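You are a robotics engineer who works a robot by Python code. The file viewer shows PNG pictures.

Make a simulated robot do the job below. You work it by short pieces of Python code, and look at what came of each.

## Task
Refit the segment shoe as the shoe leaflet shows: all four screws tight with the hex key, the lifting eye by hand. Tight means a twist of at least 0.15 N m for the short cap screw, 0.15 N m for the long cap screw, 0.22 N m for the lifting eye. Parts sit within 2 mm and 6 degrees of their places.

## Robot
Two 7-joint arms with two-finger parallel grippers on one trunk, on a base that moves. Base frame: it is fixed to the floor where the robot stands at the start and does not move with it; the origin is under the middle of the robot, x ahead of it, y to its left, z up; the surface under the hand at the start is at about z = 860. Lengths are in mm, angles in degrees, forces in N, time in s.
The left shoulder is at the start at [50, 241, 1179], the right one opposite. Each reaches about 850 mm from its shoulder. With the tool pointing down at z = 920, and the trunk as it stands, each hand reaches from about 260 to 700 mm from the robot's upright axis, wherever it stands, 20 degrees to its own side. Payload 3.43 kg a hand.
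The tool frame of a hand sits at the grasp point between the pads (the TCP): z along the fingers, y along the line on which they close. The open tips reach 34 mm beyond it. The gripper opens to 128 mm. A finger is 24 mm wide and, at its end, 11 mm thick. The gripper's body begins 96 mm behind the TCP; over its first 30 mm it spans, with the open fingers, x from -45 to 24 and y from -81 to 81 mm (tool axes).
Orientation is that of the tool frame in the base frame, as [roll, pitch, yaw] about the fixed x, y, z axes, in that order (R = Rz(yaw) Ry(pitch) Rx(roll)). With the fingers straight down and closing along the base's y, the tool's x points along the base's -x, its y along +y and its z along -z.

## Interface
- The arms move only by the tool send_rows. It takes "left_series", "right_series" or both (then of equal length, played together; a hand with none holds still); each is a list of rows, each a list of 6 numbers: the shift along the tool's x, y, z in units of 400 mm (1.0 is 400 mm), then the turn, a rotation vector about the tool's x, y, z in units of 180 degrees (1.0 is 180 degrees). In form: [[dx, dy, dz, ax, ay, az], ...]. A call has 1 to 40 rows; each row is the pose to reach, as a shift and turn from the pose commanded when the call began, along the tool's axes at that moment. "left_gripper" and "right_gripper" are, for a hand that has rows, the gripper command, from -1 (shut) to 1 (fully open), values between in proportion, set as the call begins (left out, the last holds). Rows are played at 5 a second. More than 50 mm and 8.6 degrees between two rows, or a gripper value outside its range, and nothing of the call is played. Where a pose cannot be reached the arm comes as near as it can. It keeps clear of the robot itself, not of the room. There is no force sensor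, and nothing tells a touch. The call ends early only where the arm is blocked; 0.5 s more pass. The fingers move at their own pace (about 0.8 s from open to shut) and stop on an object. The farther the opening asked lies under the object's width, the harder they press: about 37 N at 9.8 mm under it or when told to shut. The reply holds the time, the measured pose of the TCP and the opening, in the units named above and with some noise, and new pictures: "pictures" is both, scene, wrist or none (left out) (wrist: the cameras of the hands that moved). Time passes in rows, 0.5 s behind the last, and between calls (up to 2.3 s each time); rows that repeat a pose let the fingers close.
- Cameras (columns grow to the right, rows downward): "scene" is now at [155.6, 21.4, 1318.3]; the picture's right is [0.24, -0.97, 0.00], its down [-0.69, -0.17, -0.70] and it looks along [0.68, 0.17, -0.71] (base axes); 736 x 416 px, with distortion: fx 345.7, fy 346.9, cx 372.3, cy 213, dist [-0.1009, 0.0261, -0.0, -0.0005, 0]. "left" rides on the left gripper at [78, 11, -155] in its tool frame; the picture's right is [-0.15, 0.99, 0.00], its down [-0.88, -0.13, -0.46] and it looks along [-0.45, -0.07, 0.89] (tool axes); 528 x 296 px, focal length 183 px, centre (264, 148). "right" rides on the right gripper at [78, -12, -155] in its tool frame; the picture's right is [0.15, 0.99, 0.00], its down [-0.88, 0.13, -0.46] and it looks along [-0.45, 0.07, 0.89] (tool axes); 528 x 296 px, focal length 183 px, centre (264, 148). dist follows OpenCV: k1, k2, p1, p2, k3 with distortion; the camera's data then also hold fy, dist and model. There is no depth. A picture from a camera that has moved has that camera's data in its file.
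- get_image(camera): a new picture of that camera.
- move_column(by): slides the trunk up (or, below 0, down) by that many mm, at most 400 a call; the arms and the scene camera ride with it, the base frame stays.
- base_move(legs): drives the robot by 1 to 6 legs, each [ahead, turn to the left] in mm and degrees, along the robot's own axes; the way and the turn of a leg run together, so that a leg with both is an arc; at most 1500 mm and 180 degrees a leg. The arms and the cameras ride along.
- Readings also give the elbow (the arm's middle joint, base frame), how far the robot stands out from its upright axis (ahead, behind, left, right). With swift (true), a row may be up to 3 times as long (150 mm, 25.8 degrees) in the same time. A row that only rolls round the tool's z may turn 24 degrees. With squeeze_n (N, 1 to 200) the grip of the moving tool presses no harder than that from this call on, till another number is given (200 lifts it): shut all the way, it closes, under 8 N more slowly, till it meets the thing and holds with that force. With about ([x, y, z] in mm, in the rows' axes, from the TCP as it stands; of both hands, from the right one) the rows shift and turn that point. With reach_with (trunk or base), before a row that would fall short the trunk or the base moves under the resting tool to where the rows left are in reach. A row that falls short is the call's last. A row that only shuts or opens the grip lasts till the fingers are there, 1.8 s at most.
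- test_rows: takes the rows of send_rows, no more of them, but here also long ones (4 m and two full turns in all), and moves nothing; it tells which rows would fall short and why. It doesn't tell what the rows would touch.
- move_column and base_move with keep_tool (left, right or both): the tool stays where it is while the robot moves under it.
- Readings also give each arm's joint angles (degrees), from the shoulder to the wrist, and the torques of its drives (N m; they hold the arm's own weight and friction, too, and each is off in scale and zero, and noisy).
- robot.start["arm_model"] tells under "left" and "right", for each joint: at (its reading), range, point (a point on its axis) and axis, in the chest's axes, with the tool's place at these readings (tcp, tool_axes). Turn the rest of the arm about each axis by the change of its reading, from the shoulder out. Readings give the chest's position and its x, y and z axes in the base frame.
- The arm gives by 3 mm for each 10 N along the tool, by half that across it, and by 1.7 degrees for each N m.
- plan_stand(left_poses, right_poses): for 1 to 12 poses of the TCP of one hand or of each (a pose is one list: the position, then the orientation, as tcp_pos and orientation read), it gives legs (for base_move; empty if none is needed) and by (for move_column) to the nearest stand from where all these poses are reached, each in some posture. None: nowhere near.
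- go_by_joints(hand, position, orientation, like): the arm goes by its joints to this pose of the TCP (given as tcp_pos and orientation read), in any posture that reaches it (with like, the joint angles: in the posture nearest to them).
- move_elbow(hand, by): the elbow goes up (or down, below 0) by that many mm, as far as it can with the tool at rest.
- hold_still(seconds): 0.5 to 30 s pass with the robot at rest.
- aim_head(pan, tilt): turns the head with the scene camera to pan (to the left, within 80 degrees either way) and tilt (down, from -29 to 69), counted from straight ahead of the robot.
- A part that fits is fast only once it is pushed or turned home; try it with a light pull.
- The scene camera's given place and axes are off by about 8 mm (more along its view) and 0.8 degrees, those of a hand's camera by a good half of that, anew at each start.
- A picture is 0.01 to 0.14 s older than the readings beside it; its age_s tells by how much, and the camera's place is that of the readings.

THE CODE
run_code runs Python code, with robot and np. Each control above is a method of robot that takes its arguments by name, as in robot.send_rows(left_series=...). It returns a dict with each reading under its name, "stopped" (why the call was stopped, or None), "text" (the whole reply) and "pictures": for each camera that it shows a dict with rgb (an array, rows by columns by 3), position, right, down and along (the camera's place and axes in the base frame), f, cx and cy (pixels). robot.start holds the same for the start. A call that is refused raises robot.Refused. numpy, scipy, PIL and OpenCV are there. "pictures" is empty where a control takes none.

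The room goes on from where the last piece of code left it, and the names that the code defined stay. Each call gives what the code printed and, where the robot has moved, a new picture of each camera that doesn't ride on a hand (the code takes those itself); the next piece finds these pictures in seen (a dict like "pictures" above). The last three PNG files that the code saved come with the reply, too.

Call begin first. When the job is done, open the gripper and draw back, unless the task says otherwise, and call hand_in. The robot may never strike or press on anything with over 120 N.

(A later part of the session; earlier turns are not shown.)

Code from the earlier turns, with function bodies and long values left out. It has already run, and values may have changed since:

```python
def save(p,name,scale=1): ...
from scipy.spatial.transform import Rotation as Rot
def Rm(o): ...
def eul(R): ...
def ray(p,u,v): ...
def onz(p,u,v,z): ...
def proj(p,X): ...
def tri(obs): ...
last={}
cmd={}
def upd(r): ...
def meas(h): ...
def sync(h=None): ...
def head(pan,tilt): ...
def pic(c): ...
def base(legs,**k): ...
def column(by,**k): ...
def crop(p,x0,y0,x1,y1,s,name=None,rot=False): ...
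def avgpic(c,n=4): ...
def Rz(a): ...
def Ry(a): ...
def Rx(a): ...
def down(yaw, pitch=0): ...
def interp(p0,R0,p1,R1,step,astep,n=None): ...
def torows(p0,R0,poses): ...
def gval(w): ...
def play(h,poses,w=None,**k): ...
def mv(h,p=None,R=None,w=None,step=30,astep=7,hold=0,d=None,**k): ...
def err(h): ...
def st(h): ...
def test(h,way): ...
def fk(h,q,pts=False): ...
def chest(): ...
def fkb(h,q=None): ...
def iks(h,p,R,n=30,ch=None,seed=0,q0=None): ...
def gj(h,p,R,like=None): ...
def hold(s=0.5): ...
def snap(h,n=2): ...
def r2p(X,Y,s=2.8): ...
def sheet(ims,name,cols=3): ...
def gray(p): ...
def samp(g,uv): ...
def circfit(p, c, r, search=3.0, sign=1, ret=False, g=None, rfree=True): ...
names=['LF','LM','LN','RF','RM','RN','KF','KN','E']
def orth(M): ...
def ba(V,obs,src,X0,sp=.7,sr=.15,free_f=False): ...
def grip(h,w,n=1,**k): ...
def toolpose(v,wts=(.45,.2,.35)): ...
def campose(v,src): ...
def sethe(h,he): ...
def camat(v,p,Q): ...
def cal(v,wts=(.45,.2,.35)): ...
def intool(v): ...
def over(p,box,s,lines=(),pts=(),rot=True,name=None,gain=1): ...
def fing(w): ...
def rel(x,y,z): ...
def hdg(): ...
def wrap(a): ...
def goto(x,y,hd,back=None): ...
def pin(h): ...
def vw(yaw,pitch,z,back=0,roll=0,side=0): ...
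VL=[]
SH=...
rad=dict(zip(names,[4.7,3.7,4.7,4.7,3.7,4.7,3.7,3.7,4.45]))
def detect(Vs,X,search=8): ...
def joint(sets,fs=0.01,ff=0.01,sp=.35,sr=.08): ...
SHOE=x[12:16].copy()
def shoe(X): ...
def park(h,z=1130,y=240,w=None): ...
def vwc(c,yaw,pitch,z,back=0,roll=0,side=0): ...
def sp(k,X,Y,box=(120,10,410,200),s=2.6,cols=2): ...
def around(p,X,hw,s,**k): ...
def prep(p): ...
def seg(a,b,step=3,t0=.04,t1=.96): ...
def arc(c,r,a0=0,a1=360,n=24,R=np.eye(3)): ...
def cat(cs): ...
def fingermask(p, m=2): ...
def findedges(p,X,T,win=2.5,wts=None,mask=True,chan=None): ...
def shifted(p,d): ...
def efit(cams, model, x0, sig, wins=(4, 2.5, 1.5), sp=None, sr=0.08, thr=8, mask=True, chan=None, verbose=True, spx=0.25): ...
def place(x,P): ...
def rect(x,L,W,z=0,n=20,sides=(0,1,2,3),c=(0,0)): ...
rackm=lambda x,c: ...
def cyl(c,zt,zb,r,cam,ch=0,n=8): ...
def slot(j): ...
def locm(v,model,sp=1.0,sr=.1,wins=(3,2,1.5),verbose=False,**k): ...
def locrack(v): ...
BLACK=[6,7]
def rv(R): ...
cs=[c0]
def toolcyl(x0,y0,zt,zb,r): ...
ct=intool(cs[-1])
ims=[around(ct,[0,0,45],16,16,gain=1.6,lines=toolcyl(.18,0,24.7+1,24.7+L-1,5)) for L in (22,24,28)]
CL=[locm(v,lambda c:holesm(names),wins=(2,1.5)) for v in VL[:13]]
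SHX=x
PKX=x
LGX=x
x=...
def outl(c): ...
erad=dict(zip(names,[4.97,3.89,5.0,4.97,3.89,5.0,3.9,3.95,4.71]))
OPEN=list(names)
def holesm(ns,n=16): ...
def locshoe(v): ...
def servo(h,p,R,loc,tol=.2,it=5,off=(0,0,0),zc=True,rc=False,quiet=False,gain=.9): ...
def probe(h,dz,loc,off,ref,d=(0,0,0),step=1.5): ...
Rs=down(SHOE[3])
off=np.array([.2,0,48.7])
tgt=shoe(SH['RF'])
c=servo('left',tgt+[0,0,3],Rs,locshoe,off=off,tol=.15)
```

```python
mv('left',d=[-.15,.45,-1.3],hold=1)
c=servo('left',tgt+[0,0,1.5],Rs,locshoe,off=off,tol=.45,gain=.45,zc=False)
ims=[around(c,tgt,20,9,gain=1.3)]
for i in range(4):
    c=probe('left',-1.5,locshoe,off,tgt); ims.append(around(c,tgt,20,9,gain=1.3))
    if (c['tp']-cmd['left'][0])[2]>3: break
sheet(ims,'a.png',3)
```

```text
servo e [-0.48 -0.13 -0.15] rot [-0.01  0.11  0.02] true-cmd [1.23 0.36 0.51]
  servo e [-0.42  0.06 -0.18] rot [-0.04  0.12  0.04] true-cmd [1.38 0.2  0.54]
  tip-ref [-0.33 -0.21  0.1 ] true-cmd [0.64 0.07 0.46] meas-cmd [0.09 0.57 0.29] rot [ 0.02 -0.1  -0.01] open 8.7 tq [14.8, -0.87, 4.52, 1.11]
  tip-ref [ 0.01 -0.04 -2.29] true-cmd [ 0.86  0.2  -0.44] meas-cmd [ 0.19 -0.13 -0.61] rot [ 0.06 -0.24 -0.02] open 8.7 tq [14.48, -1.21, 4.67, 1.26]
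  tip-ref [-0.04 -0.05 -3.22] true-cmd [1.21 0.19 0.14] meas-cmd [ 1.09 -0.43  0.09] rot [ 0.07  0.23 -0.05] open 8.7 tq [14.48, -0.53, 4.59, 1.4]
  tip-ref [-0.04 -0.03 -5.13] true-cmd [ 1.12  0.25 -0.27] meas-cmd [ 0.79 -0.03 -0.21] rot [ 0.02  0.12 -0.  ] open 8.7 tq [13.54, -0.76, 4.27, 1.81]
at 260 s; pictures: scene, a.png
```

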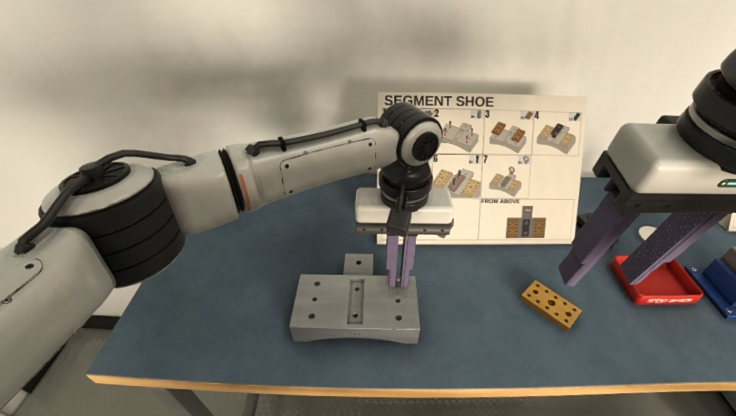

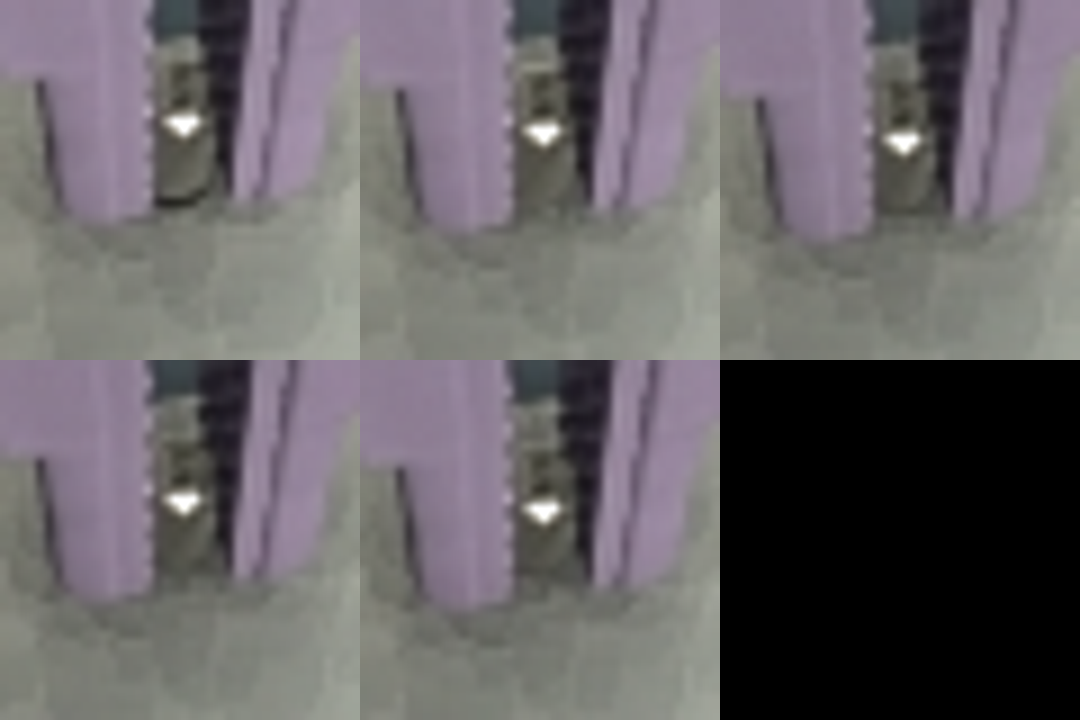

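```python
ims=[]
for i in range(7):
    c=probe('left',-1.5,locshoe,off,tgt); ims.append(around(c,tgt,20,9,gain=1.3))
    dep=(c['tp']+c['tR']@off-tgt)[2]
    if (c['tp']-cmd['left'][0])[2]>3.5 or dep<-12.8: break
sheet(ims,'a.png',4)
```

```text
tip-ref [-0.08  0.01 -6.28] true-cmd [1.02 0.27 0.08] meas-cmd [0.89 0.67 0.59] rot [ 0.04  0.05 -0.02] open 8.7 tq [13.42, -1.12, 4.2, 1.77]
  tip-ref [-0.05  0.19 -8.03] true-cmd [ 1.08  0.46 -0.18] meas-cmd [ 0.99  0.37 -0.81] rot [ 0.02  0.09 -0.01] open 8.7 tq [13.3, -1.34, 4.22, 1.58]
  tip-ref [-0.04  0.3  -9.24] true-cmd [1.15 0.61 0.12] meas-cmd [ 1.09  1.27 -0.11] rot [-0.01  0.14  0.  ] open 8.7 tq [13.27, -1.02, 4.23, 1.6]
  tip-ref [ -0.06   0.28 -10.51] true-cmd [1.06 0.55 0.35] meas-cmd [1.19 0.27 1.99] rot [ 0.04  0.07 -0.03] open 8.7 tq [13.2, -1.22, 4.12, 1.47]
  tip-ref [ -0.08   0.33 -12.2 ] true-cmd [1.06 0.61 0.15] meas-cmd [1.19 0.27 0.09] rot [ 0.01  0.1  -0.  ] open 8.7 tq [13.32, -1.46, 4.17, 1.69]
  tip-ref [ -0.06   0.28 -12.8 ] true-cmd [1.07 0.54 1.05] meas-cmd [ 0.29 -0.03  0.69] rot [ 0.04  0.08 -0.01] open 8.7 tq [12.5, -1.58, 3.68, 1.56]
at 266 s; pictures: scene, a.png
```

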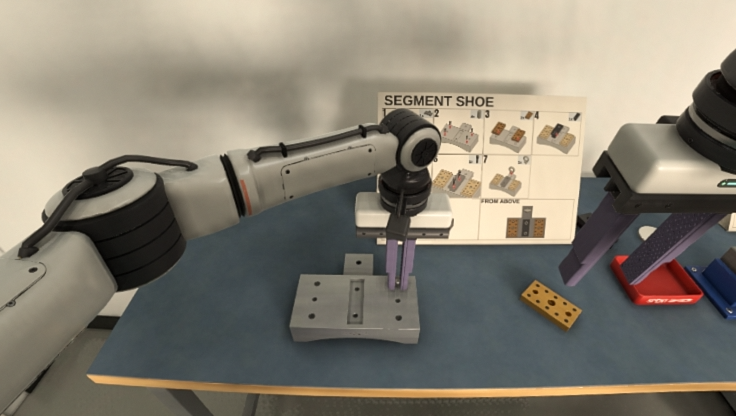

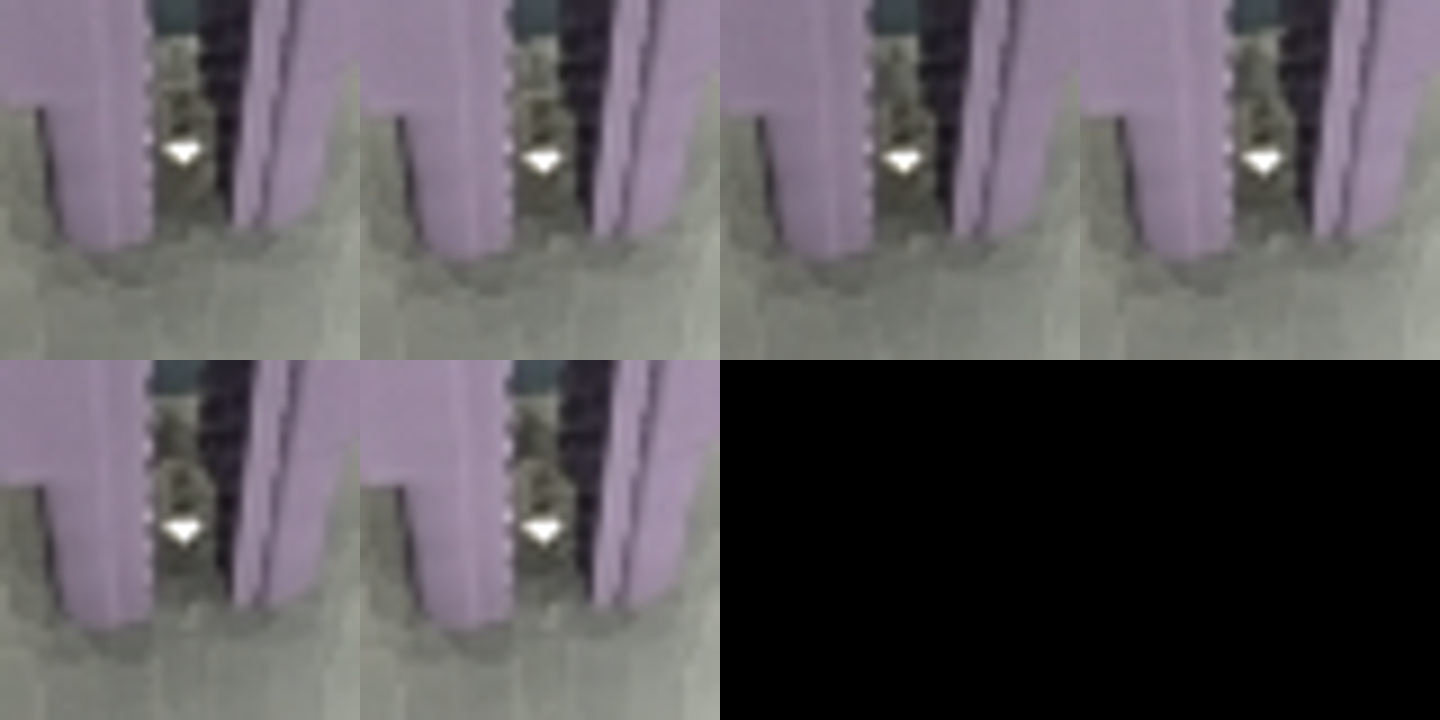

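```python
for i in range(3):
    c=probe('left',-1.5,locshoe,off,tgt)
    dep=(c['tp']+c['tR']@off-tgt)[2]
    if dep<-14.2: break
around(c,tgt,20,14,gain=1.3,name='a.png')
```

```text
tip-ref [ -0.02   0.26 -12.8 ] true-cmd [0.87 0.59 2.56] meas-cmd [-0.01 -0.03  2.19] rot [-0.04 -0.2   0.02] open 8.7 tq [11.16, -1.41, 3.05, 1.42]
  tip-ref [ -0.02   0.19 -12.87] true-cmd [0.89 0.38 3.99] meas-cmd [ 0.09 -0.23  3.69] rot [ 0.12 -0.18  0.05] open 8.7 tq [10.59, -2.33, 2.96, 1.57]
  tip-ref [  0.03   0.1  -12.94] true-cmd [0.88 0.41 5.42] meas-cmd [-0.01 -0.23  5.09] rot [-0.02 -0.25  0.  ] open 8.7 tq [8.96, -1.14, 1.96, 1.57]
at 269 s; pictures: scene, a.png
```

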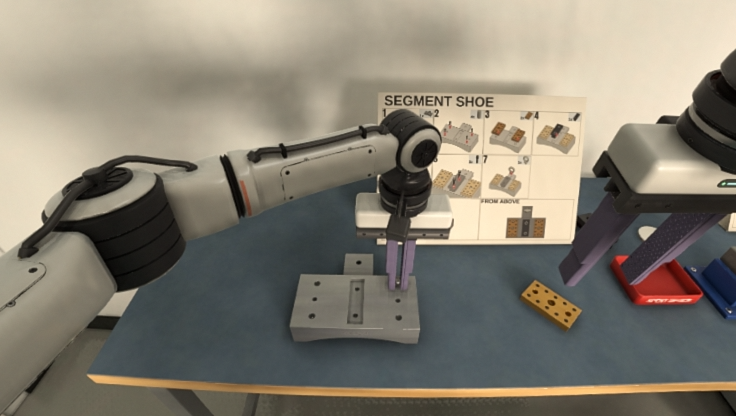

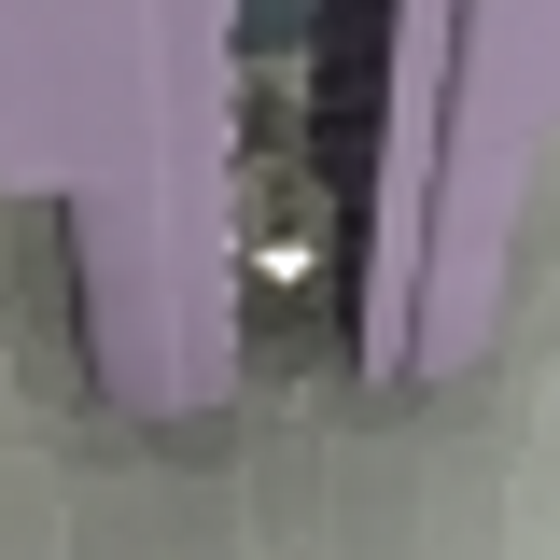

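```python
for i in range(2):
    c=probe('left',-2.5,locshoe,off,tgt)
def unload(h,loc,keep=0.5):
    hold(.5);c=loc(snap(h));dz=(c['tp']-cmd[h][0])[2]-keep
    if dz>0: mv(h,d=[0,0,dz],step=3,hold=1)
unload('left',locshoe); c=probe('left',0,locshoe,off,tgt)
grip('left',24); mv('left',d=[0,0,25],step=8); grip('left',60); 
mv('left',tgt+Rz(SHOE[3])@[20,0,62],down(SHOE[3],25)); hold(.5); c=locshoe(snap('left',3))
x,_=efit([c],lambda x,c:cyl(tgt,tgt[2]+x[0],tgt[2],5,c),[10],[3],wins=(2,1.5))
around(c,tgt,24,16,gain=1.3,name='a.png',pts=[arc(tgt+[0,0,11],4,n=12)[0],arc(tgt,5,100,260,n=8)[0]])
```

```text
tip-ref [  0.05  -0.09 -13.06] true-cmd [0.97 0.18 7.8 ] meas-cmd [ 0.19 -0.43  7.59] rot [ 0.03 -0.16 -0.05] open 8.7 tq [7.75, -1.15, 1.21, 1.01]
  tip-ref [  0.09  -0.18 -14.47] true-cmd [1.01 0.1  8.89] meas-cmd [0.09 0.27 8.89] rot [ 0.03 -0.16 -0.05] open 8.7 tq [6.9, -1.36, 0.91, 0.94]
  tip-ref [ -0.08  -0.08 -14.22] true-cmd [0.89 0.19 0.79] meas-cmd [0.09 0.17 0.64] rot [ 0.03 -0.1   0.05] open 8.7 tq [12.62, -2.17, 4.18, 2.08]
fit [10.39] sd [0.23] n 25 rms px 0.35
at 278 s; pictures: scene, a.png
```

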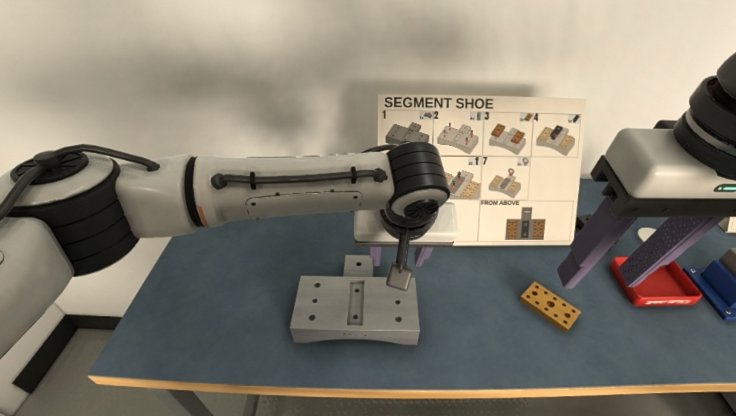

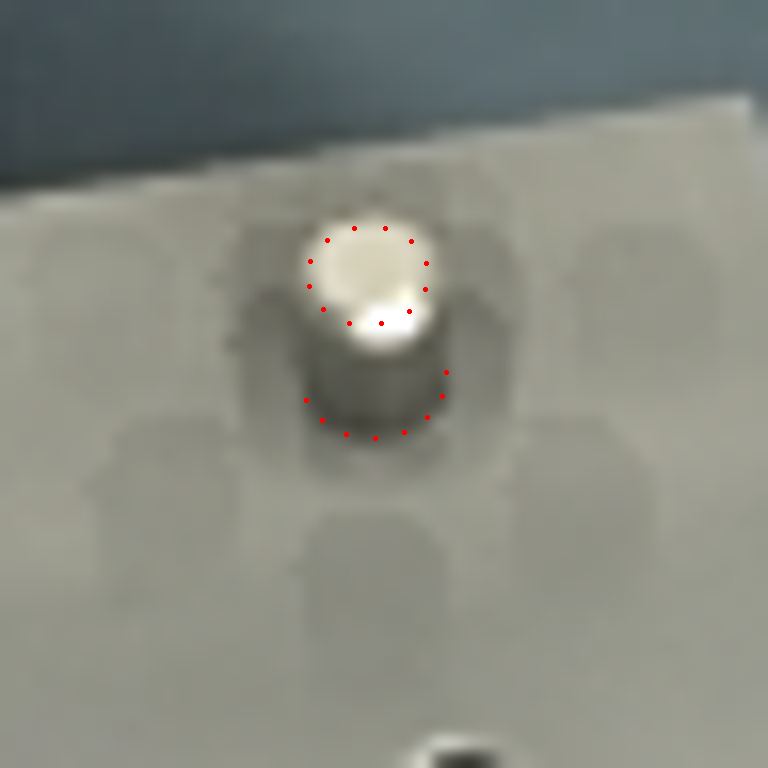

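```python
mv('left',tgt+[0,0,60],Rs,w=0); hold(.5)
tip=np.array([0,0,34.])
c=servo('left',tgt+[0,0,15],Rs,locshoe,off=tip,tol=1,it=1)
for i in range(6):
    c=probe('left',-3,locshoe,tip,tgt)
unload('left',locshoe)
mv('left',d=[0,0,25],step=8)
```

```text
servo e [ -0.1    0.12 -10.68] rot [ 0.14 -0.21 -0.12] true-cmd [ 0.22 -0.03 -0.32]
Traceback (most recent call last):
  File "code39", line 4, in <module>
    c=servo('left',tgt+[0,0,15],Rs,locshoe,off=tip,tol=1,it=1)
  File "code34", line 13, in servo
    assert np.linalg.norm(e)<8
           ^^^^^^^^^^^^^^^^^^^
AssertionError
at 280 s; pictures: scene
```

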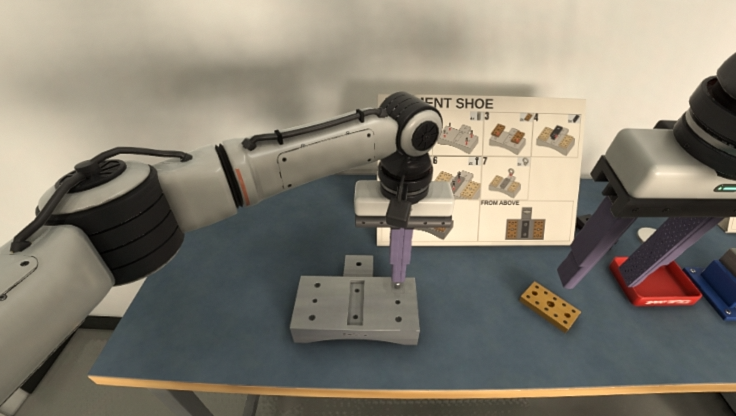

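```python
mv('left',d=[0,0,-11],step=4)
for i in range(6):
    c=probe('left',-3,locshoe,tip,tgt)
unload('left',locshoe)
mv('left',d=[0,0,25],step=8)
```

```text
tip-ref [-0.01 -0.01 12.02] true-cmd [0.12 0.07 0.02] meas-cmd [-0.17  0.16 -0.76] rot [-0.14  0.23  0.15] open 0.0 tq [14.35, -0.88, 4.12, 1.29]
  tip-ref [ 0.36 -0.08 12.06] true-cmd [ 0.52 -0.01  3.06] meas-cmd [0.23 0.16 2.34] rot [-0.12  0.27  0.12] open 0.0 tq [12.21, -0.96, 3.02, 0.86]
  tip-ref [-0.04 -0.01 11.97] true-cmd [0.02 0.05 5.97] meas-cmd [-0.27  0.16  5.24] rot [-0.1   0.1   0.12] open 0.0 tq [9.91, -0.75, 1.98, 0.8]
  tip-ref [-0.02 -0.02 11.9 ] true-cmd [-0.02  0.05  8.9 ] meas-cmd [-0.37  0.16  8.24] rot [-0.12 -0.    0.13] open 0.0 tq [7.42, -0.99, 0.94, 0.53]
  tip-ref [-0.02 -0.02 11.83] true-cmd [-0.08  0.06 11.83] meas-cmd [-0.37  0.16 11.24] rot [-0.13 -0.1   0.12] open 0.0 tq [5.22, -1.14, -0.27, 0.22]
  tip-ref [ 0.01 -0.03 11.75] true-cmd [-0.09  0.04 14.75] meas-cmd [-0.47  0.16 14.14] rot [-0.13 -0.17  0.13] open 0.0 tq [2.87, -1.28, -1.33, -0.11]
at 291 s; pictures: scene
```

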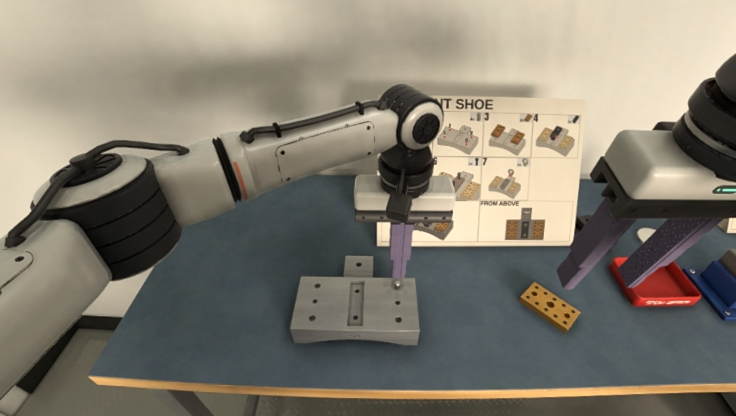

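```python
def torack():
    h='left'
    if cmd[h][0][2]<1040: mv(h,[*cmd[h][0][:2],1060])
    park('left'); goto(90,110,-93.4,back=0); pin('left')
def toshoe(x=125,y=825):
    h='left'
    if cmd[h][0][2]<1050: mv(h,[*cmd[h][0][:2],1065])
    park('left'); goto(x,y,-3.4,back=1); pin('left')
def pick(j,gap=1.5,w=30,sq=37,yaw=-93,lift=45):
    t=slot(j);Rp=down(yaw)
    if j in BLACK: BLACK.remove(j)
    mv('left',t+[0,0,130],Rp,w=w); mv('left',t+[0,0,52])
    c=servo('left',t+[0,0,52],Rp,locrack,tol=.8,it=2,gain=.7)
    mv('left',d=[0,0,34+gap-52],step=6)
    c=servo('left',t+[0,0,34+gap],Rp,locrack,tol=.5,gain=.5,it=5)
    ims=[around(c,t,22,11,gain=1.5)]
    grip('left',0,squeeze_n=sq); hold(.5); c=locrack(snap('left')); b=c['tR'].T@(t-c['tp'])
    print('opening',last['left_opening'],'rack face in tool',b);ims.append(around(c,t,22,11,gain=1.5))
    mv('left',d=[0,0,lift],step=4); hold(.5); c=locrack(snap('left')); ims.append(around(intool(c),[0,0,45],22,11,gain=1.5))
    print('opening',last['left_opening']); sheet(ims,'a.png',3); return b,c
torack(); b,c=pick(2)
```

```text
legs [[0.0, -88.9], [709.3, 0.0], [0.0, -2.0]]
base [93.4, 105.7, -93.0] t 303.0
left pos [ 309.3 -288.3 1128.5] ori [-179.9, 9.8, 86.5] open 0.0 err [ 0.   0.5 -0.7  0.   0.   0. ] q [100.0, 58.8, -72.6, 124.5, 100.2, -104.2, 66.7] t 303.9
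  servo e [-1.15  0.76 -3.33] rot [-0.11  0.14 -0.21] true-cmd [ 1.15 -0.76  3.33]
  servo e [ 0.48 -0.52  1.34] rot [-0.08  0.19 -0.24] true-cmd [ 0.32 -0.02  0.99]
  servo e [-0.35  0.61  1.32] rot [-0.1   0.2  -0.23] true-cmd [ 0.82 -0.78  0.07]
  servo e [0.34 0.18 0.64] rot [-0.15  0.19 -0.26] true-cmd [ 0.12 -0.36  0.75]
  servo e [0.3  0.19 0.48] rot [-0.1   0.2  -0.27] true-cmd [-0.01 -0.45  0.6 ]
opening 8.6 rack face in tool [ 0.15  0.15 34.99]
opening 8.6
at 318 s; pictures: scene, a.png
```

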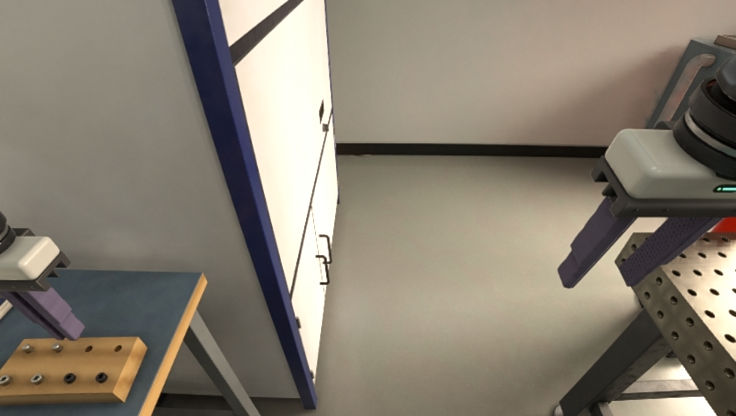

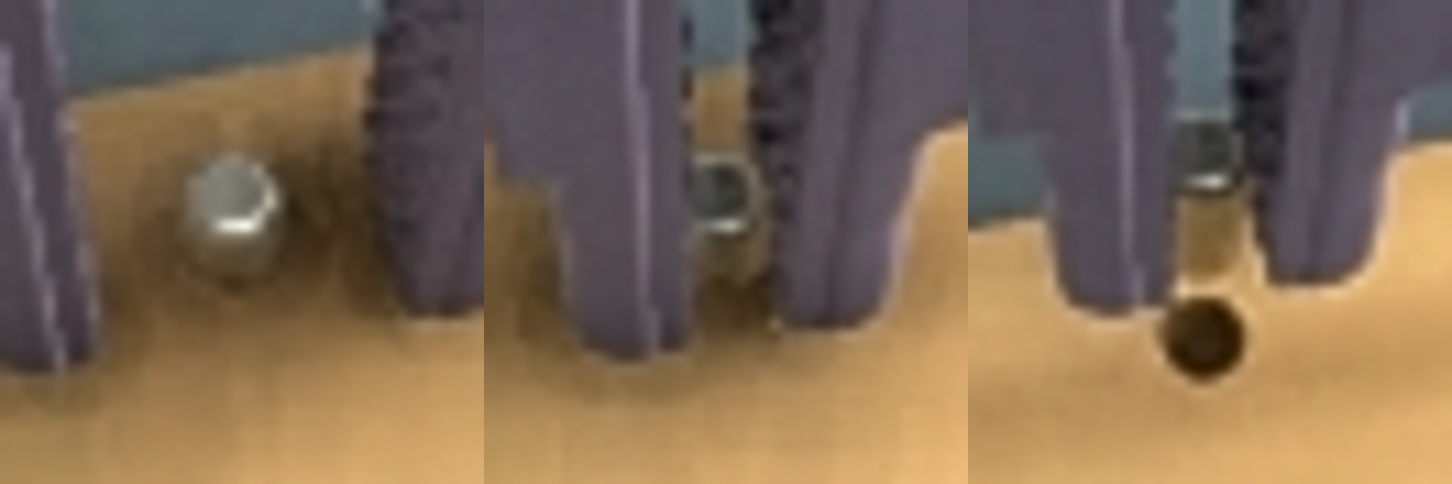

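```python
def put_dowel(name,b):
    off=np.array([b[0],0,b[2]+12]);tgt=shoe(SH[name]);OPEN.remove(name)
    mv('left',tgt+[0,0,130],Rs); mv('left',tgt+[0,0,off[2]+12]); hold(1)
    servo('left',tgt+[0,0,12],Rs,locshoe,off=off,tol=.8,it=1,gain=.7)
    mv('left',d=[0,0,-10],step=4)
    servo('left',tgt+[0,0,2],Rs,locshoe,off=off,tol=.45,gain=.45,it=6)
    for i in range(12):
        c=probe('left',-2,locshoe,off,tgt);dep=(c['tp']+c['tR']@off-tgt)[2]
        if (c['tp']-cmd['left'][0])[2]>(6 if dep<-10.5 else 3): break
    print('depth',dep)
    if dep>-11.3: around(c,tgt,20,14,gain=1.3,name='a.png'); raise RuntimeError('not home')
    unload('left',locshoe); grip('left',24); mv('left',d=[0,0,25],step=8); grip('left',60)
    mv('left',tgt+Rz(SHOE[3])@[20,0,62],down(SHOE[3],25)); hold(.5); c=locshoe(snap('left',3))
    efit([c],lambda x,c:cyl(tgt,tgt[2]+x[0],tgt[2],5,c),[10],[3],wins=(2,1.5))
    around(c,tgt,24,12,gain=1.3,name='b.png',pts=[arc(tgt+[0,0,12],4,n=12)[0],arc(tgt,5,100,260,n=8)[0]])
toshoe(); put_dowel('LF',b)
```

```text
legs [[0.0, 0.5], [-720.0, 0.0], [0.0, 89.1]]
base [130.2, 822.2, -3.5] t 329.3
left pos [ 517.2 1037.4 1130.3] ori [-179.9, 10.2, 176.7] open 8.6 err [-0.8  0.3  0.4  0.   0.   0. ] q [97.4, 59.9, -70.2, 125.9, 99.3, -104.8, 67.3] t 330.7
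  servo e [ 0.04  0.98 -1.07] rot [ 0.18  0.   -0.05] true-cmd [ 0.11 -0.85  1.07]
  servo e [-0.03 -0.04  0.11] rot [ 0.17 -0.06 -0.05] true-cmd [ 0.2  -0.52  0.64]
  servo e [ 0.07 -0.16 -0.44] rot [ 0.17 -0.06 -0.01] true-cmd [ 0.1  -0.4   1.19]
  tip-ref [0.01 0.25 0.38] true-cmd [ 0.17 -0.32  1.13] meas-cmd [-0.26  0.8   1.89] rot [-0.15  0.04  0.03] open 8.6 tq [14.0, 0.05, 5.45, 1.31]
  tip-ref [ 0.06  0.17 -2.12] true-cmd [ 0.21 -0.36  0.62] meas-cmd [ 0.54 -0.3   0.39] rot [-0.2   0.03  0.05] open 8.6 tq [13.91, 0.14, 5.45, 1.32]
  tip-ref [ 0.09  0.16 -3.95] true-cmd [ 0.25 -0.38  0.8 ] meas-cmd [-0.76 -0.3   0.79] rot [-0.19  0.05  0.05] open 8.6 tq [13.87, 0.48, 5.28, 1.41]
  tip-ref [ 0.05  0.15 -6.1 ] true-cmd [ 0.2  -0.41  0.64] meas-cmd [-0.46  0.5   0.69] rot [-0.17  0.02  0.06] open 8.6 tq [13.97, 0.2, 5.39, 1.27]
  tip-ref [ 0.11  0.12 -8.23] true-cmd [ 0.27 -0.43  0.51] meas-cmd [ 0.44 -0.4   1.29] rot [-0.17  0.05  0.03] open 8.6 tq [14.16, -0.06, 5.4, 1.36]
  tip-ref [  0.09   0.11 -10.32] true-cmd [ 0.24 -0.44  0.43] meas-cmd [0.14 0.2  0.59] rot [-0.17  0.03  0.05] open 8.6 tq [13.81, 0.08, 5.48, 1.27]
  tip-ref [  0.18   0.08 -11.83] true-cmd [ 0.33 -0.48  0.92] meas-cmd [-1.06 -1.2   1.09] rot [-0.16  0.03  0.05] open 8.6 tq [13.72, 0.0, 5.51, 1.32]
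  tip-ref [  0.21   0.08 -12.1 ] true-cmd [ 0.32 -0.5   2.64] meas-cmd [-1.06 -1.2   2.79] rot [-0.15 -0.02  0.06] open 8.6 tq [12.3, -0.17, 4.4, 1.09]
  tip-ref [  0.28   0.07 -12.07] true-cmd [ 0.35 -0.42  4.67] meas-cmd [-0.96 -1.1   4.79] rot [-0.25 -0.06  0.02] open 8.6 tq [10.77, 0.73, 3.26, 0.67]
  tip-ref [  0.4   -0.05 -12.2 ] true-cmd [ 0.48 -0.65  6.54] meas-cmd [-0.96 -0.9   6.59] rot [-0.12 -0.06  0.04] open 8.6 tq [9.51, -0.42, 2.63, 0.67]
depth -12.20178164141737
fit [10.66] sd [0.25] n 25 rms px 0.29
at 356 s; pictures: scene, b.png
```

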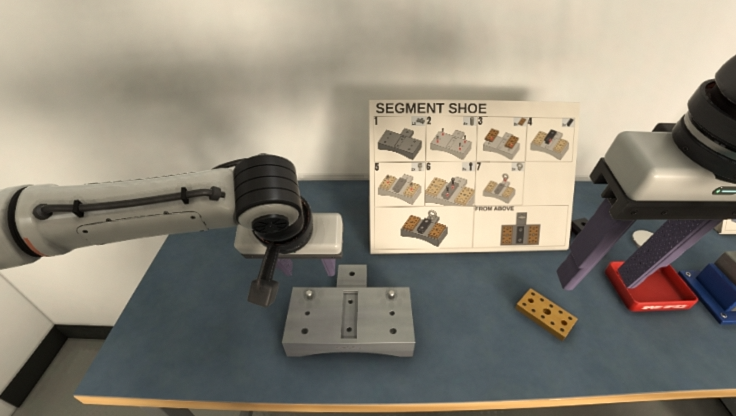

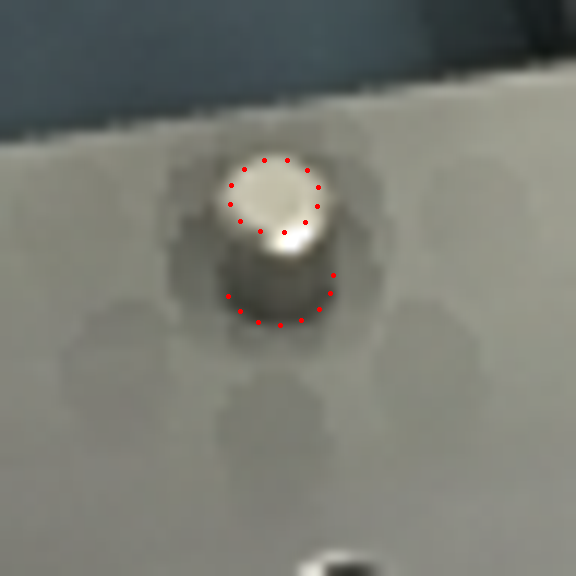

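```python
torack(); b,c=pick(1)
assert 8<last['left_opening']<9.5
toshoe(); put_dowel('RN',b)
```

```text
legs [[0.0, -89.7], [713.3, 0.0]]
base [80.7, 103.5, -93.9] t 366.4
left pos [ 294.9 -295.  1128.6] ori [179.9, 10.0, 86.1] open 60.5 err [ 0.2 -0.7 -0.4  0.   0.   0. ] q [100.9, 59.5, -73.7, 124.2, 100.2, -103.9, 66.0] t 367.6
  servo e [-0.16 -0.7  -1.01] rot [ 0.05 -0.09 -0.13] true-cmd [0.16 0.7  1.01]
  servo e [-0.12  0.38  0.03] rot [ 0.02 -0.07 -0.13] true-cmd [0.23 0.11 0.68]
  servo e [-0.16  0.18 -0.5 ] rot [ 0.06 -0.06 -0.14] true-cmd [0.28 0.31 1.2 ]
opening 8.3 rack face in tool [ 0.17 -0.17 36.  ]
opening 8.3
legs [[0.0, 0.4], [-723.3, 0.0], [0.0, 90.1]]
base [122.5, 828.6, -3.2] t 390.0
left pos [ 515.4 1044.4 1129. ] ori [179.7, 10.0, 176.7] open 8.3 err [ 0.6 -1.2  0.   0.   0.   0. ] q [99.7, 59.2, -72.0, 124.7, 100.1, -104.9, 66.8] t 390.6
  servo e [ 0.38 -1.43 -0.11] rot [-0.11  0.05 -0.08] true-cmd [-0.26  1.33  0.11]
  servo e [ 0.44  0.21 -0.07] rot [-0.09  0.01 -0.07] true-cmd [-0.55  0.71  0.07]
  servo e [ 0.44  0.8  -0.01] rot [-0.06  0.12 -0.02] true-cmd [-0.64  0.14  0.01]
  servo e [ 0.13 -0.35  0.09] rot [-0.06  0.08 -0.05] true-cmd [-0.49  0.93 -0.09]
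  tip-ref [0.06 0.18 0.09] true-cmd [-0.28  0.7   0.09] meas-cmd [-1.65  0.05 -0.07] rot [ 0.12 -0.06  0.07] open 8.3 tq [13.37, -0.35, 5.54, 0.75]
  tip-ref [ 0.04  0.06 -1.25] true-cmd [-0.29  0.62  0.75] meas-cmd [-1.65  0.05  0.93] rot [ 0.09 -0.04  0.1 ] open 8.3 tq [13.46, -0.62, 5.44, 0.84]
  tip-ref [ 0.03 -0.02 -3.21] true-cmd [-0.37  0.53  0.79] meas-cmd [ 0.05  0.35 -0.07] rot [ 0.09 -0.12  0.08] open 8.3 tq [13.23, -0.32, 5.66, 0.86]
  tip-ref [ 0.36 -0.02 -5.47] true-cmd [0.02 0.52 0.53] meas-cmd [-0.05  0.95  0.63] rot [ 0.11 -0.05  0.14] open 8.3 tq [13.26, -0.14, 5.42, 0.96]
  tip-ref [-0.04 -0.01 -7.32] true-cmd [-0.44  0.58  0.68] meas-cmd [-1.25  0.75 -0.07] rot [ 0.04 -0.13  0.06] open 8.3 tq [13.64, -0.55, 5.39, 0.86]
  tip-ref [ 0.37 -0.01 -9.63] true-cmd [0.07 0.54 0.37] meas-cmd [0.25 0.85 0.83] rot [ 0.1  -0.    0.14] open 8.3 tq [13.52, -0.18, 5.45, 0.89]
  tip-ref [  0.09   0.04 -11.78] true-cmd [-0.3   0.61  0.22] meas-cmd [-0.55  0.45  0.13] rot [ 0.08 -0.11  0.09] open 8.3 tq [13.18, -0.72, 5.26, 0.84]
  tip-ref [  0.09  -0.05 -11.75] true-cmd [-0.31  0.54  2.25] meas-cmd [-0.55  0.35  2.13] rot [ 0.05 -0.12  0.1 ] open 8.3 tq [11.72, -0.72, 4.26, 0.82]
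  tip-ref [  0.14  -0.1  -11.85] true-cmd [-0.3   0.48  4.15] meas-cmd [-0.55  0.35  4.13] rot [ 0.06 -0.17  0.11] open 8.3 tq [10.48, -0.81, 3.46, 0.64]
  tip-ref [  0.18  -0.15 -11.89] true-cmd [-0.31  0.43  6.11] meas-cmd [-0.55  0.35  6.03] rot [ 0.06 -0.23  0.1 ] open 8.3 tq [9.08, -1.0, 2.3, 0.55]
depth -11.893015219021436
fit [10.9] sd [0.24] n 26 rms px 0.35
at 416 s; pictures: scene, a.png, b.png
```

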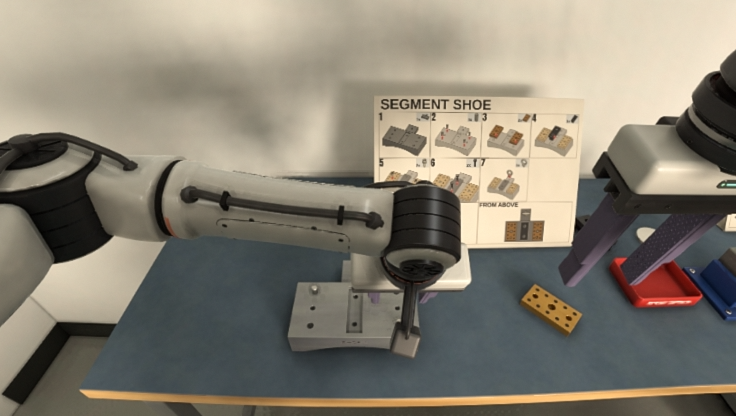

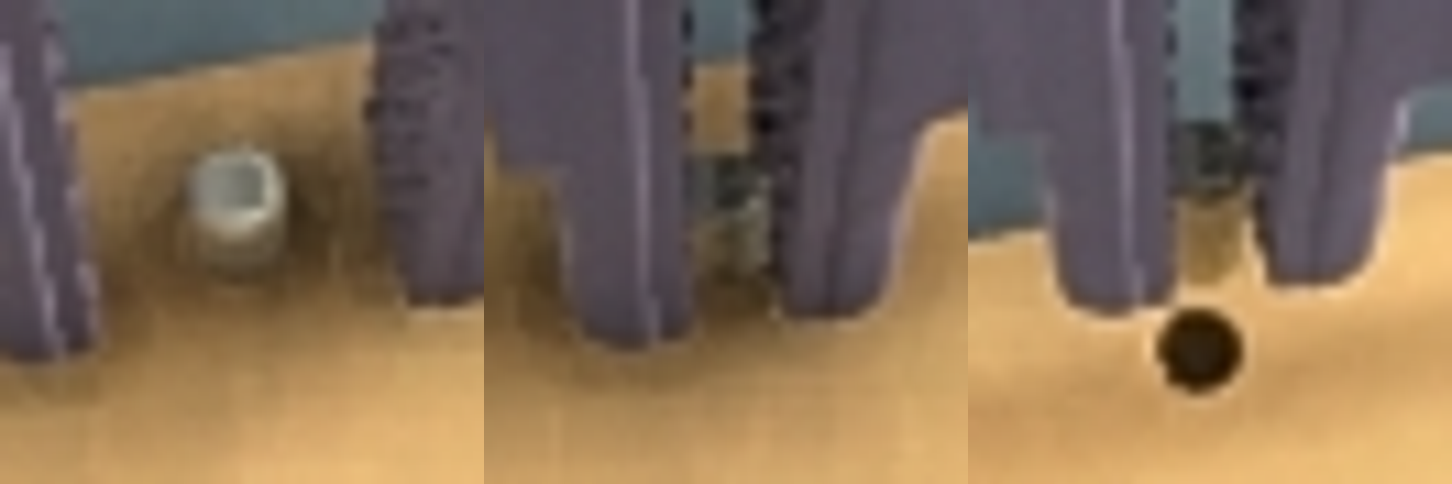

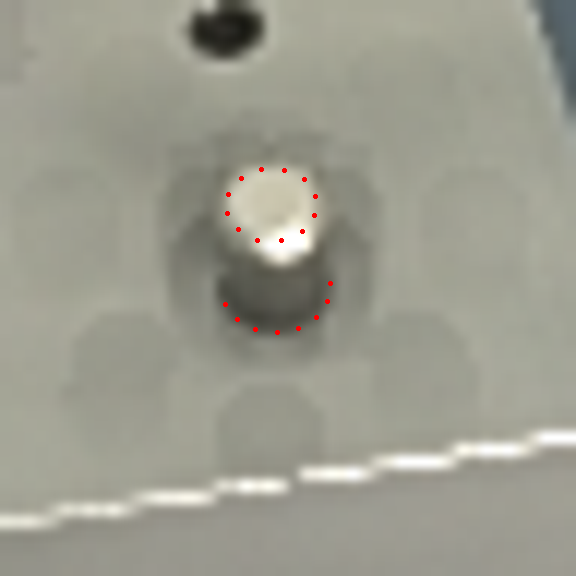

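```python
torack(); b,c=pick(0)
assert 8<last['left_opening']<9.5
toshoe(); put_dowel('LN',b)
```

```text
legs [[0.0, -89.4], [719.3, 0.0], [0.0, -0.8]]
base [75.8, 110.2, -94.5] t 428.6
left pos [ 284.7 -286.6 1135.4] ori [179.9, 10.1, 85.5] open 60.4 err [0.5 0.1 3.  0.  0.  0. ] q [101.0, 60.2, -73.7, 125.2, 100.5, -103.8, 66.6] t 429.2
  servo e [-0.4   0.6  -3.69] rot [-0.12 -0.1  -0.07] true-cmd [ 0.4  -0.6   3.69]
  servo e [ 0.55  0.47 -0.7 ] rot [-0.13 -0.12 -0.09] true-cmd [-0.27 -0.89  3.29]
  servo e [ 0.79  0.03 -0.53] rot [-0.13 -0.1  -0.07] true-cmd [-0.51 -0.45  3.11]
  servo e [-0.28  0.03 -0.42] rot [-0.13 -0.11 -0.1 ] true-cmd [ 0.16 -0.47  3.27]
opening 8.7 rack face in tool [-0.05 -0.16 35.8 ]
opening 8.7
legs [[0.0, 0.6], [-716.6, 0.0], [0.0, 90.5]]
base [128.0, 824.6, -3.3] t 454.4
left pos [ 516.1 1049.5 1137.6] ori [179.8, 10.1, 176.8] open 8.7 err [ 0.6 -0.1  4.8  0.   0.   0. ] q [101.4, 59.9, -73.2, 124.9, 100.9, -104.4, 66.5] t 455.9
t: 455.9
left_tcp_pos: [516.1, 1049.5, 1137.6]
left_orientation: [179.8, 10.1, 176.8]
left_opening: 8.7
left_joint angles: [101.4, 59.9, -73.2, 124.9, 100.9, -104.4, 66.5]
left_joint torques: [8.85, -1.63, 4.58, -1.67, -0.18, 0.08, 0.13]
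left_elbow: [371.4, 1315.3, 1271.1]
right_tcp_pos: [486.6, 569.1, 1136.4]
right_orientation: [179.9, 9.9, 177.0]
right_opening: 60.4
right_joint angles: [102.1, 5
  servo e [-0.08  0.15  0.2 ] rot [ 0.18 -0.05  0.04] true-cmd [ 0.07  0.   -0.2 ]
  servo e [0.2  0.44 0.11] rot [ 0.17 -0.08 -0.  ] true-cmd [-0.18 -0.3  -0.11]
  servo e [0.06 0.26 0.02] rot [ 0.18 -0.06 -0.01] true-cmd [-0.15 -0.31 -0.02]
  tip-ref [ 0.09 -0.26 -0.16] true-cmd [ 0.04 -0.31 -0.16] meas-cmd [-1.63  1.25  0.34] rot [-0.17  0.1  -0.06] open 8.7 tq [12.58, 0.17, 5.56, 1.14]
  tip-ref [ 0.3  -0.23 -1.47] true-cmd [ 0.24 -0.29  0.53] meas-cmd [-0.23 -0.95  0.74] rot [-0.16  0.1  -0.03] open 8.7 tq [12.57, -0.11, 5.44, 1.22]
  tip-ref [ 0.1  -0.33 -3.62] true-cmd [ 0.01 -0.37  0.38] meas-cmd [-1.43  0.05  1.24] rot [-0.18  0.06  0.04] open 8.7 tq [12.62, 0.24, 5.59, 1.22]
  tip-ref [ 0.33 -0.24 -5.73] true-cmd [ 0.27 -0.29  0.27] meas-cmd [ 0.17 -0.15  1.34] rot [-0.18  0.08 -0.05] open 8.7 tq [12.53, 0.19, 5.49, 1.11]
  tip-ref [ 0.21 -0.12 -7.77] true-cmd [ 0.15 -0.17  0.23] meas-cmd [ 0.17 -0.55  0.04] rot [-0.18  0.08 -0.02] open 8.7 tq [12.6, 0.2, 5.67, 1.26]
  tip-ref [ 0.29 -0.13 -9.84] true-cmd [ 0.22 -0.2   0.16] meas-cmd [-0.43  0.15  1.14] rot [-0.16  0.09 -0.02] open 8.7 tq [12.85, 0.6, 5.58, 1.27]
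  tip-ref [  0.31  -0.11 -11.92] true-cmd [ 0.19 -0.17  0.08] meas-cmd [ 1.07 -0.15  0.34] rot [-0.17  0.02 -0.05] open 8.7 tq [11.58, 0.09, 5.0, 2.01]
  tip-ref [  0.37  -0.12 -12.05] true-cmd [ 0.29 -0.19  1.95] meas-cmd [ 1.17 -0.15  2.34] rot [-0.15  0.08 -0.08] open 8.7 tq [10.57, -0.2, 4.04, 1.37]
  tip-ref [  0.4   -0.18 -12.16] true-cmd [ 0.29 -0.24  3.84] meas-cmd [ 1.17 -0.25  4.24] rot [-0.17  0.03 -0.09] open 8.7 tq [9.41, -0.27, 3.25, 0.97]
  tip-ref [  0.43  -0.44 -12.33] true-cmd [ 0.31 -0.54  5.67] meas-cmd [ 1.17 -0.55  6.24] rot [-0.12  0.02 -0.06] open 8.7 tq [8.24, -0.58, 2.32, 0.7]
  tip-ref [  0.47  -0.5  -12.41] true-cmd [ 0.3  -0.54  7.59] meas-cmd [ 1.17 -0.55  8.24] rot [-0.19 -0.04 -0.07] open 8.7 tq [6.99, -0.51, 1.36, 0.61]
depth -12.406676512594231
fit [10.94] sd [0.25] n 25 rms px 0.29
at 482 s; pictures: scene, a.png, b.png
```

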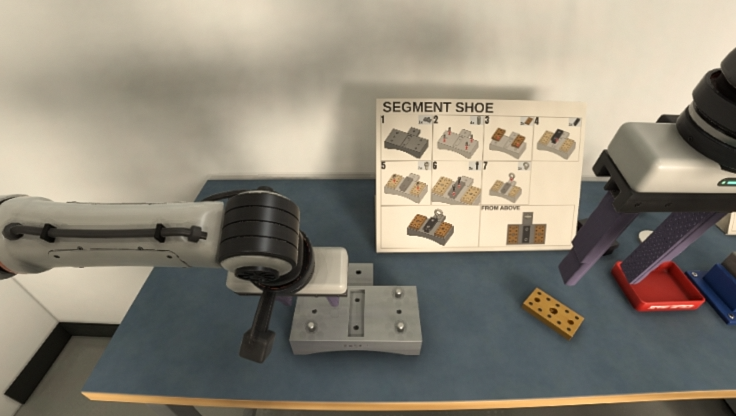

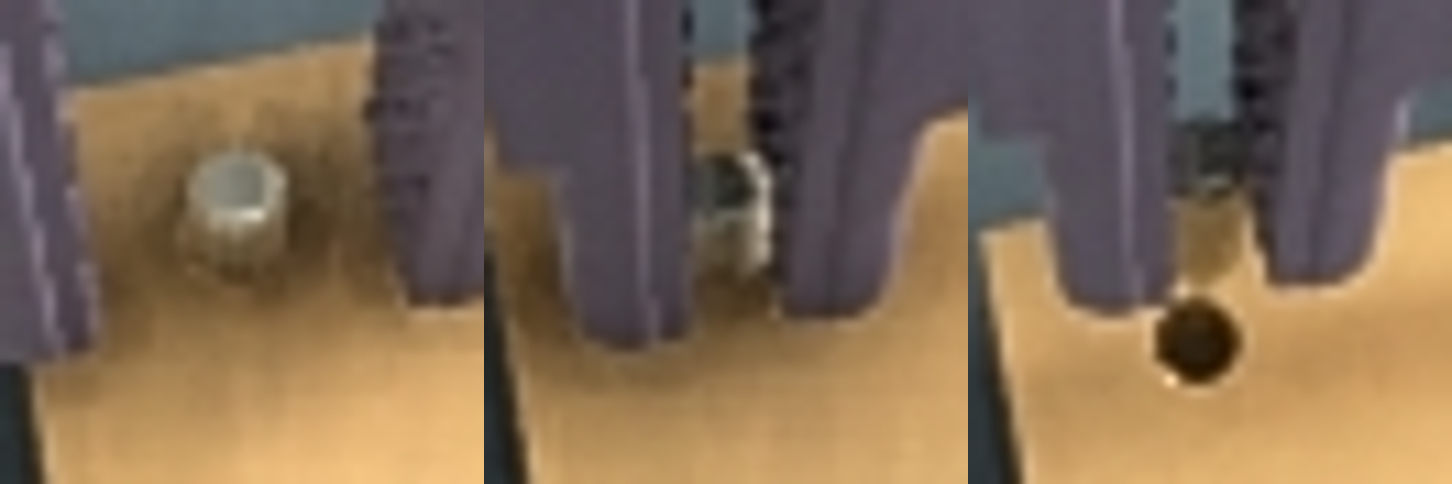

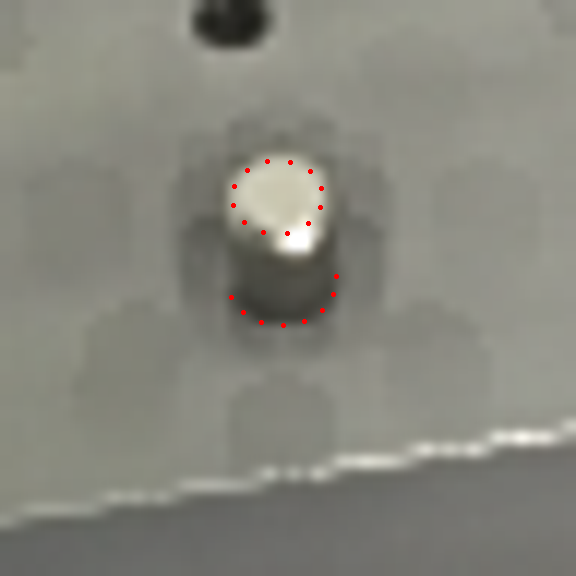

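```python
mv('left',[*cmd['left'][0][:2],1060]); park('left',y=320)
pin('right')
P1=np.array([600,490,0.])
mv('right',*vwc(P1,20,0,1040,20),w=110)
VP=[]
for a in [(35,0,950,10),(35,25,945,-15),(-15,22,945,-15),(-55,0,950,10),(-110,0,950,10),(35,0,960,10)]:
    mv('right',*vwc(P1,*a)); hold(.8); VP.append(snap('right',3)); st('right')
sheet([crop(v,160,30,370,180,3.5,rot=True) for v in VP],'a.png',2)
```

```text
right pos [ 485.4  569.  1136.1] ori [180.0, 9.9, 177.0] open 60.4 err [-1.4  -0.1   0.7  -0.1   0.01 -0.02] q [101.0, 59.2, -72.3, 124.9, -78.6, 104.8, -112.8] t 487.3
t: 490.2
left_tcp_pos: [525.3, 1121.4, 1130.0]
left_orientation: [179.9, 10.1, 176.9]
left_opening: 60.6
left_joint angles: [99.0, 72.1, -73.1, 122.7, 98.5, -103.6, 51.7]
left_joint torques: [7.89, -1.3, 4.73, -1.45, -0.14, 0.09, 0.18]
left_elbow: [316.4, 1349.0, 1257.2]
right_tcp_pos: [587.6, 483.9, 988.7]
right_orientation: [-179.8, 0.0, -151.6]
right_opening: 109.7
right_joint angles: [86.7, 57.3, -87.0, 96.5, -91.9, 90.3, -172.5]
right_joint torques: [11.06, 1.41, 7.8, 1.01, 0.16, -0.03, -0.01]
right_elbow: [331.8, 327.7, 1222.2]
right hand out of reach, approached as far as the arm can: r
Traceback (most recent call last):
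  File "code45", line 8, in <module>
    mv('right',*vwc(P1,*a)); hold(.8); VP.append(snap('right',3)); st('right')
    ~~^^^^^^^^^^^^^^^^^^^^^
  File "code8", line 39, in mv
    return play(h,poses,w,**k)
  File "code8", line 31, in play
    print(r['text'][:600]); sync(h); raise RuntimeError('move ended early')
                                     ^^^^^^^^^^^^^^^^^^^^^^^^^^^^^^^^^^^^^^
RuntimeError: move ended early
at 490 s; pictures: scene
```

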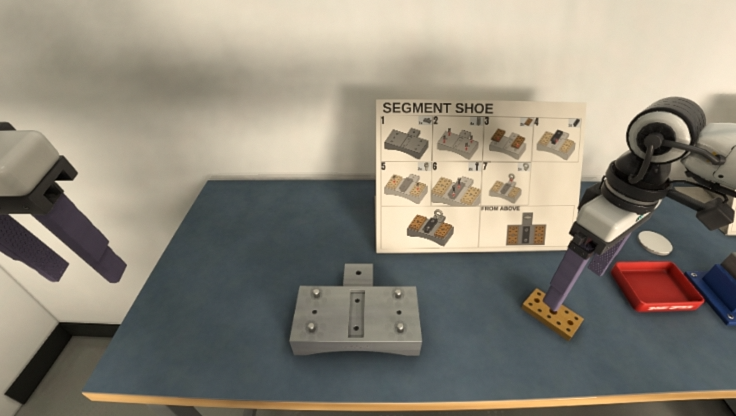

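```python
VP=[]
mv('right',*vwc(P1,0,0,990,10))
for a in [(0,0,950,10),(-10,25,945,-15),(-55,22,945,-15),(-55,0,950,10),(-100,0,950,10),(-145,0,950,10)]:
    mv('right',*vwc(P1,*a)); hold(.8); VP.append(snap('right',3)); st('right')
sheet([crop(v,160,30,370,180,3.5,rot=True) for v in VP],'a.png',2)
```

```text
right pos [588.6 490.1 949.7] ori [-179.8, 0.1, -180.0] open 109.7 err [-1.4  0.1 -0.3 -0.2 -0.1 -0. ] q [84.3, 56.0, -90.0, 95.7, -93.9, 85.6, -143.4] t 494.1
right pos [614.2 487.6 946.5] ori [-179.9, 24.9, 169.9] open 109.7 err [-0.57  0.2   1.5  -0.07  0.11 -0.14] q [79.5, 64.5, -90.6, 113.0, -120.0, 69.3, -118.8] t 496.1
right pos [607.  479.4 944.6] ori [-179.8, 22.2, 125.1] open 109.7 err [-1.6   1.69 -0.4  -0.27  0.04  0.02] q [80.4, 53.2, -89.6, 105.5, -118.9, 90.4, -74.7] t 498.6
right pos [593.4 498.1 951.8] ori [-180.0, 0.0, 124.9] open 109.7 err [-0.86 -0.09  1.8  -0.    0.   -0.1 ] q [79.4, 54.2, -82.9, 94.8, -96.3, 89.0, -87.9] t 500.6
right pos [601.  499.5 950.8] ori [-179.8, 0.0, 80.0] open 109.7 err [-0.74 -0.35  0.8   0.03  0.2   0.  ] q [78.1, 52.8, -80.9, 92.8, -97.0, 90.1, -43.8] t 503.2
right pos [608.1 496.1 950.3] ori [-179.7, 0.0, 35.1] open 109.7 err [-0.09  0.36  0.3   0.25  0.17  0.1 ] q [77.0, 52.0, -79.7, 90.4, -97.6, 90.1, -0.7] t 505.7
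at 506 s; pictures: scene, a.png
```

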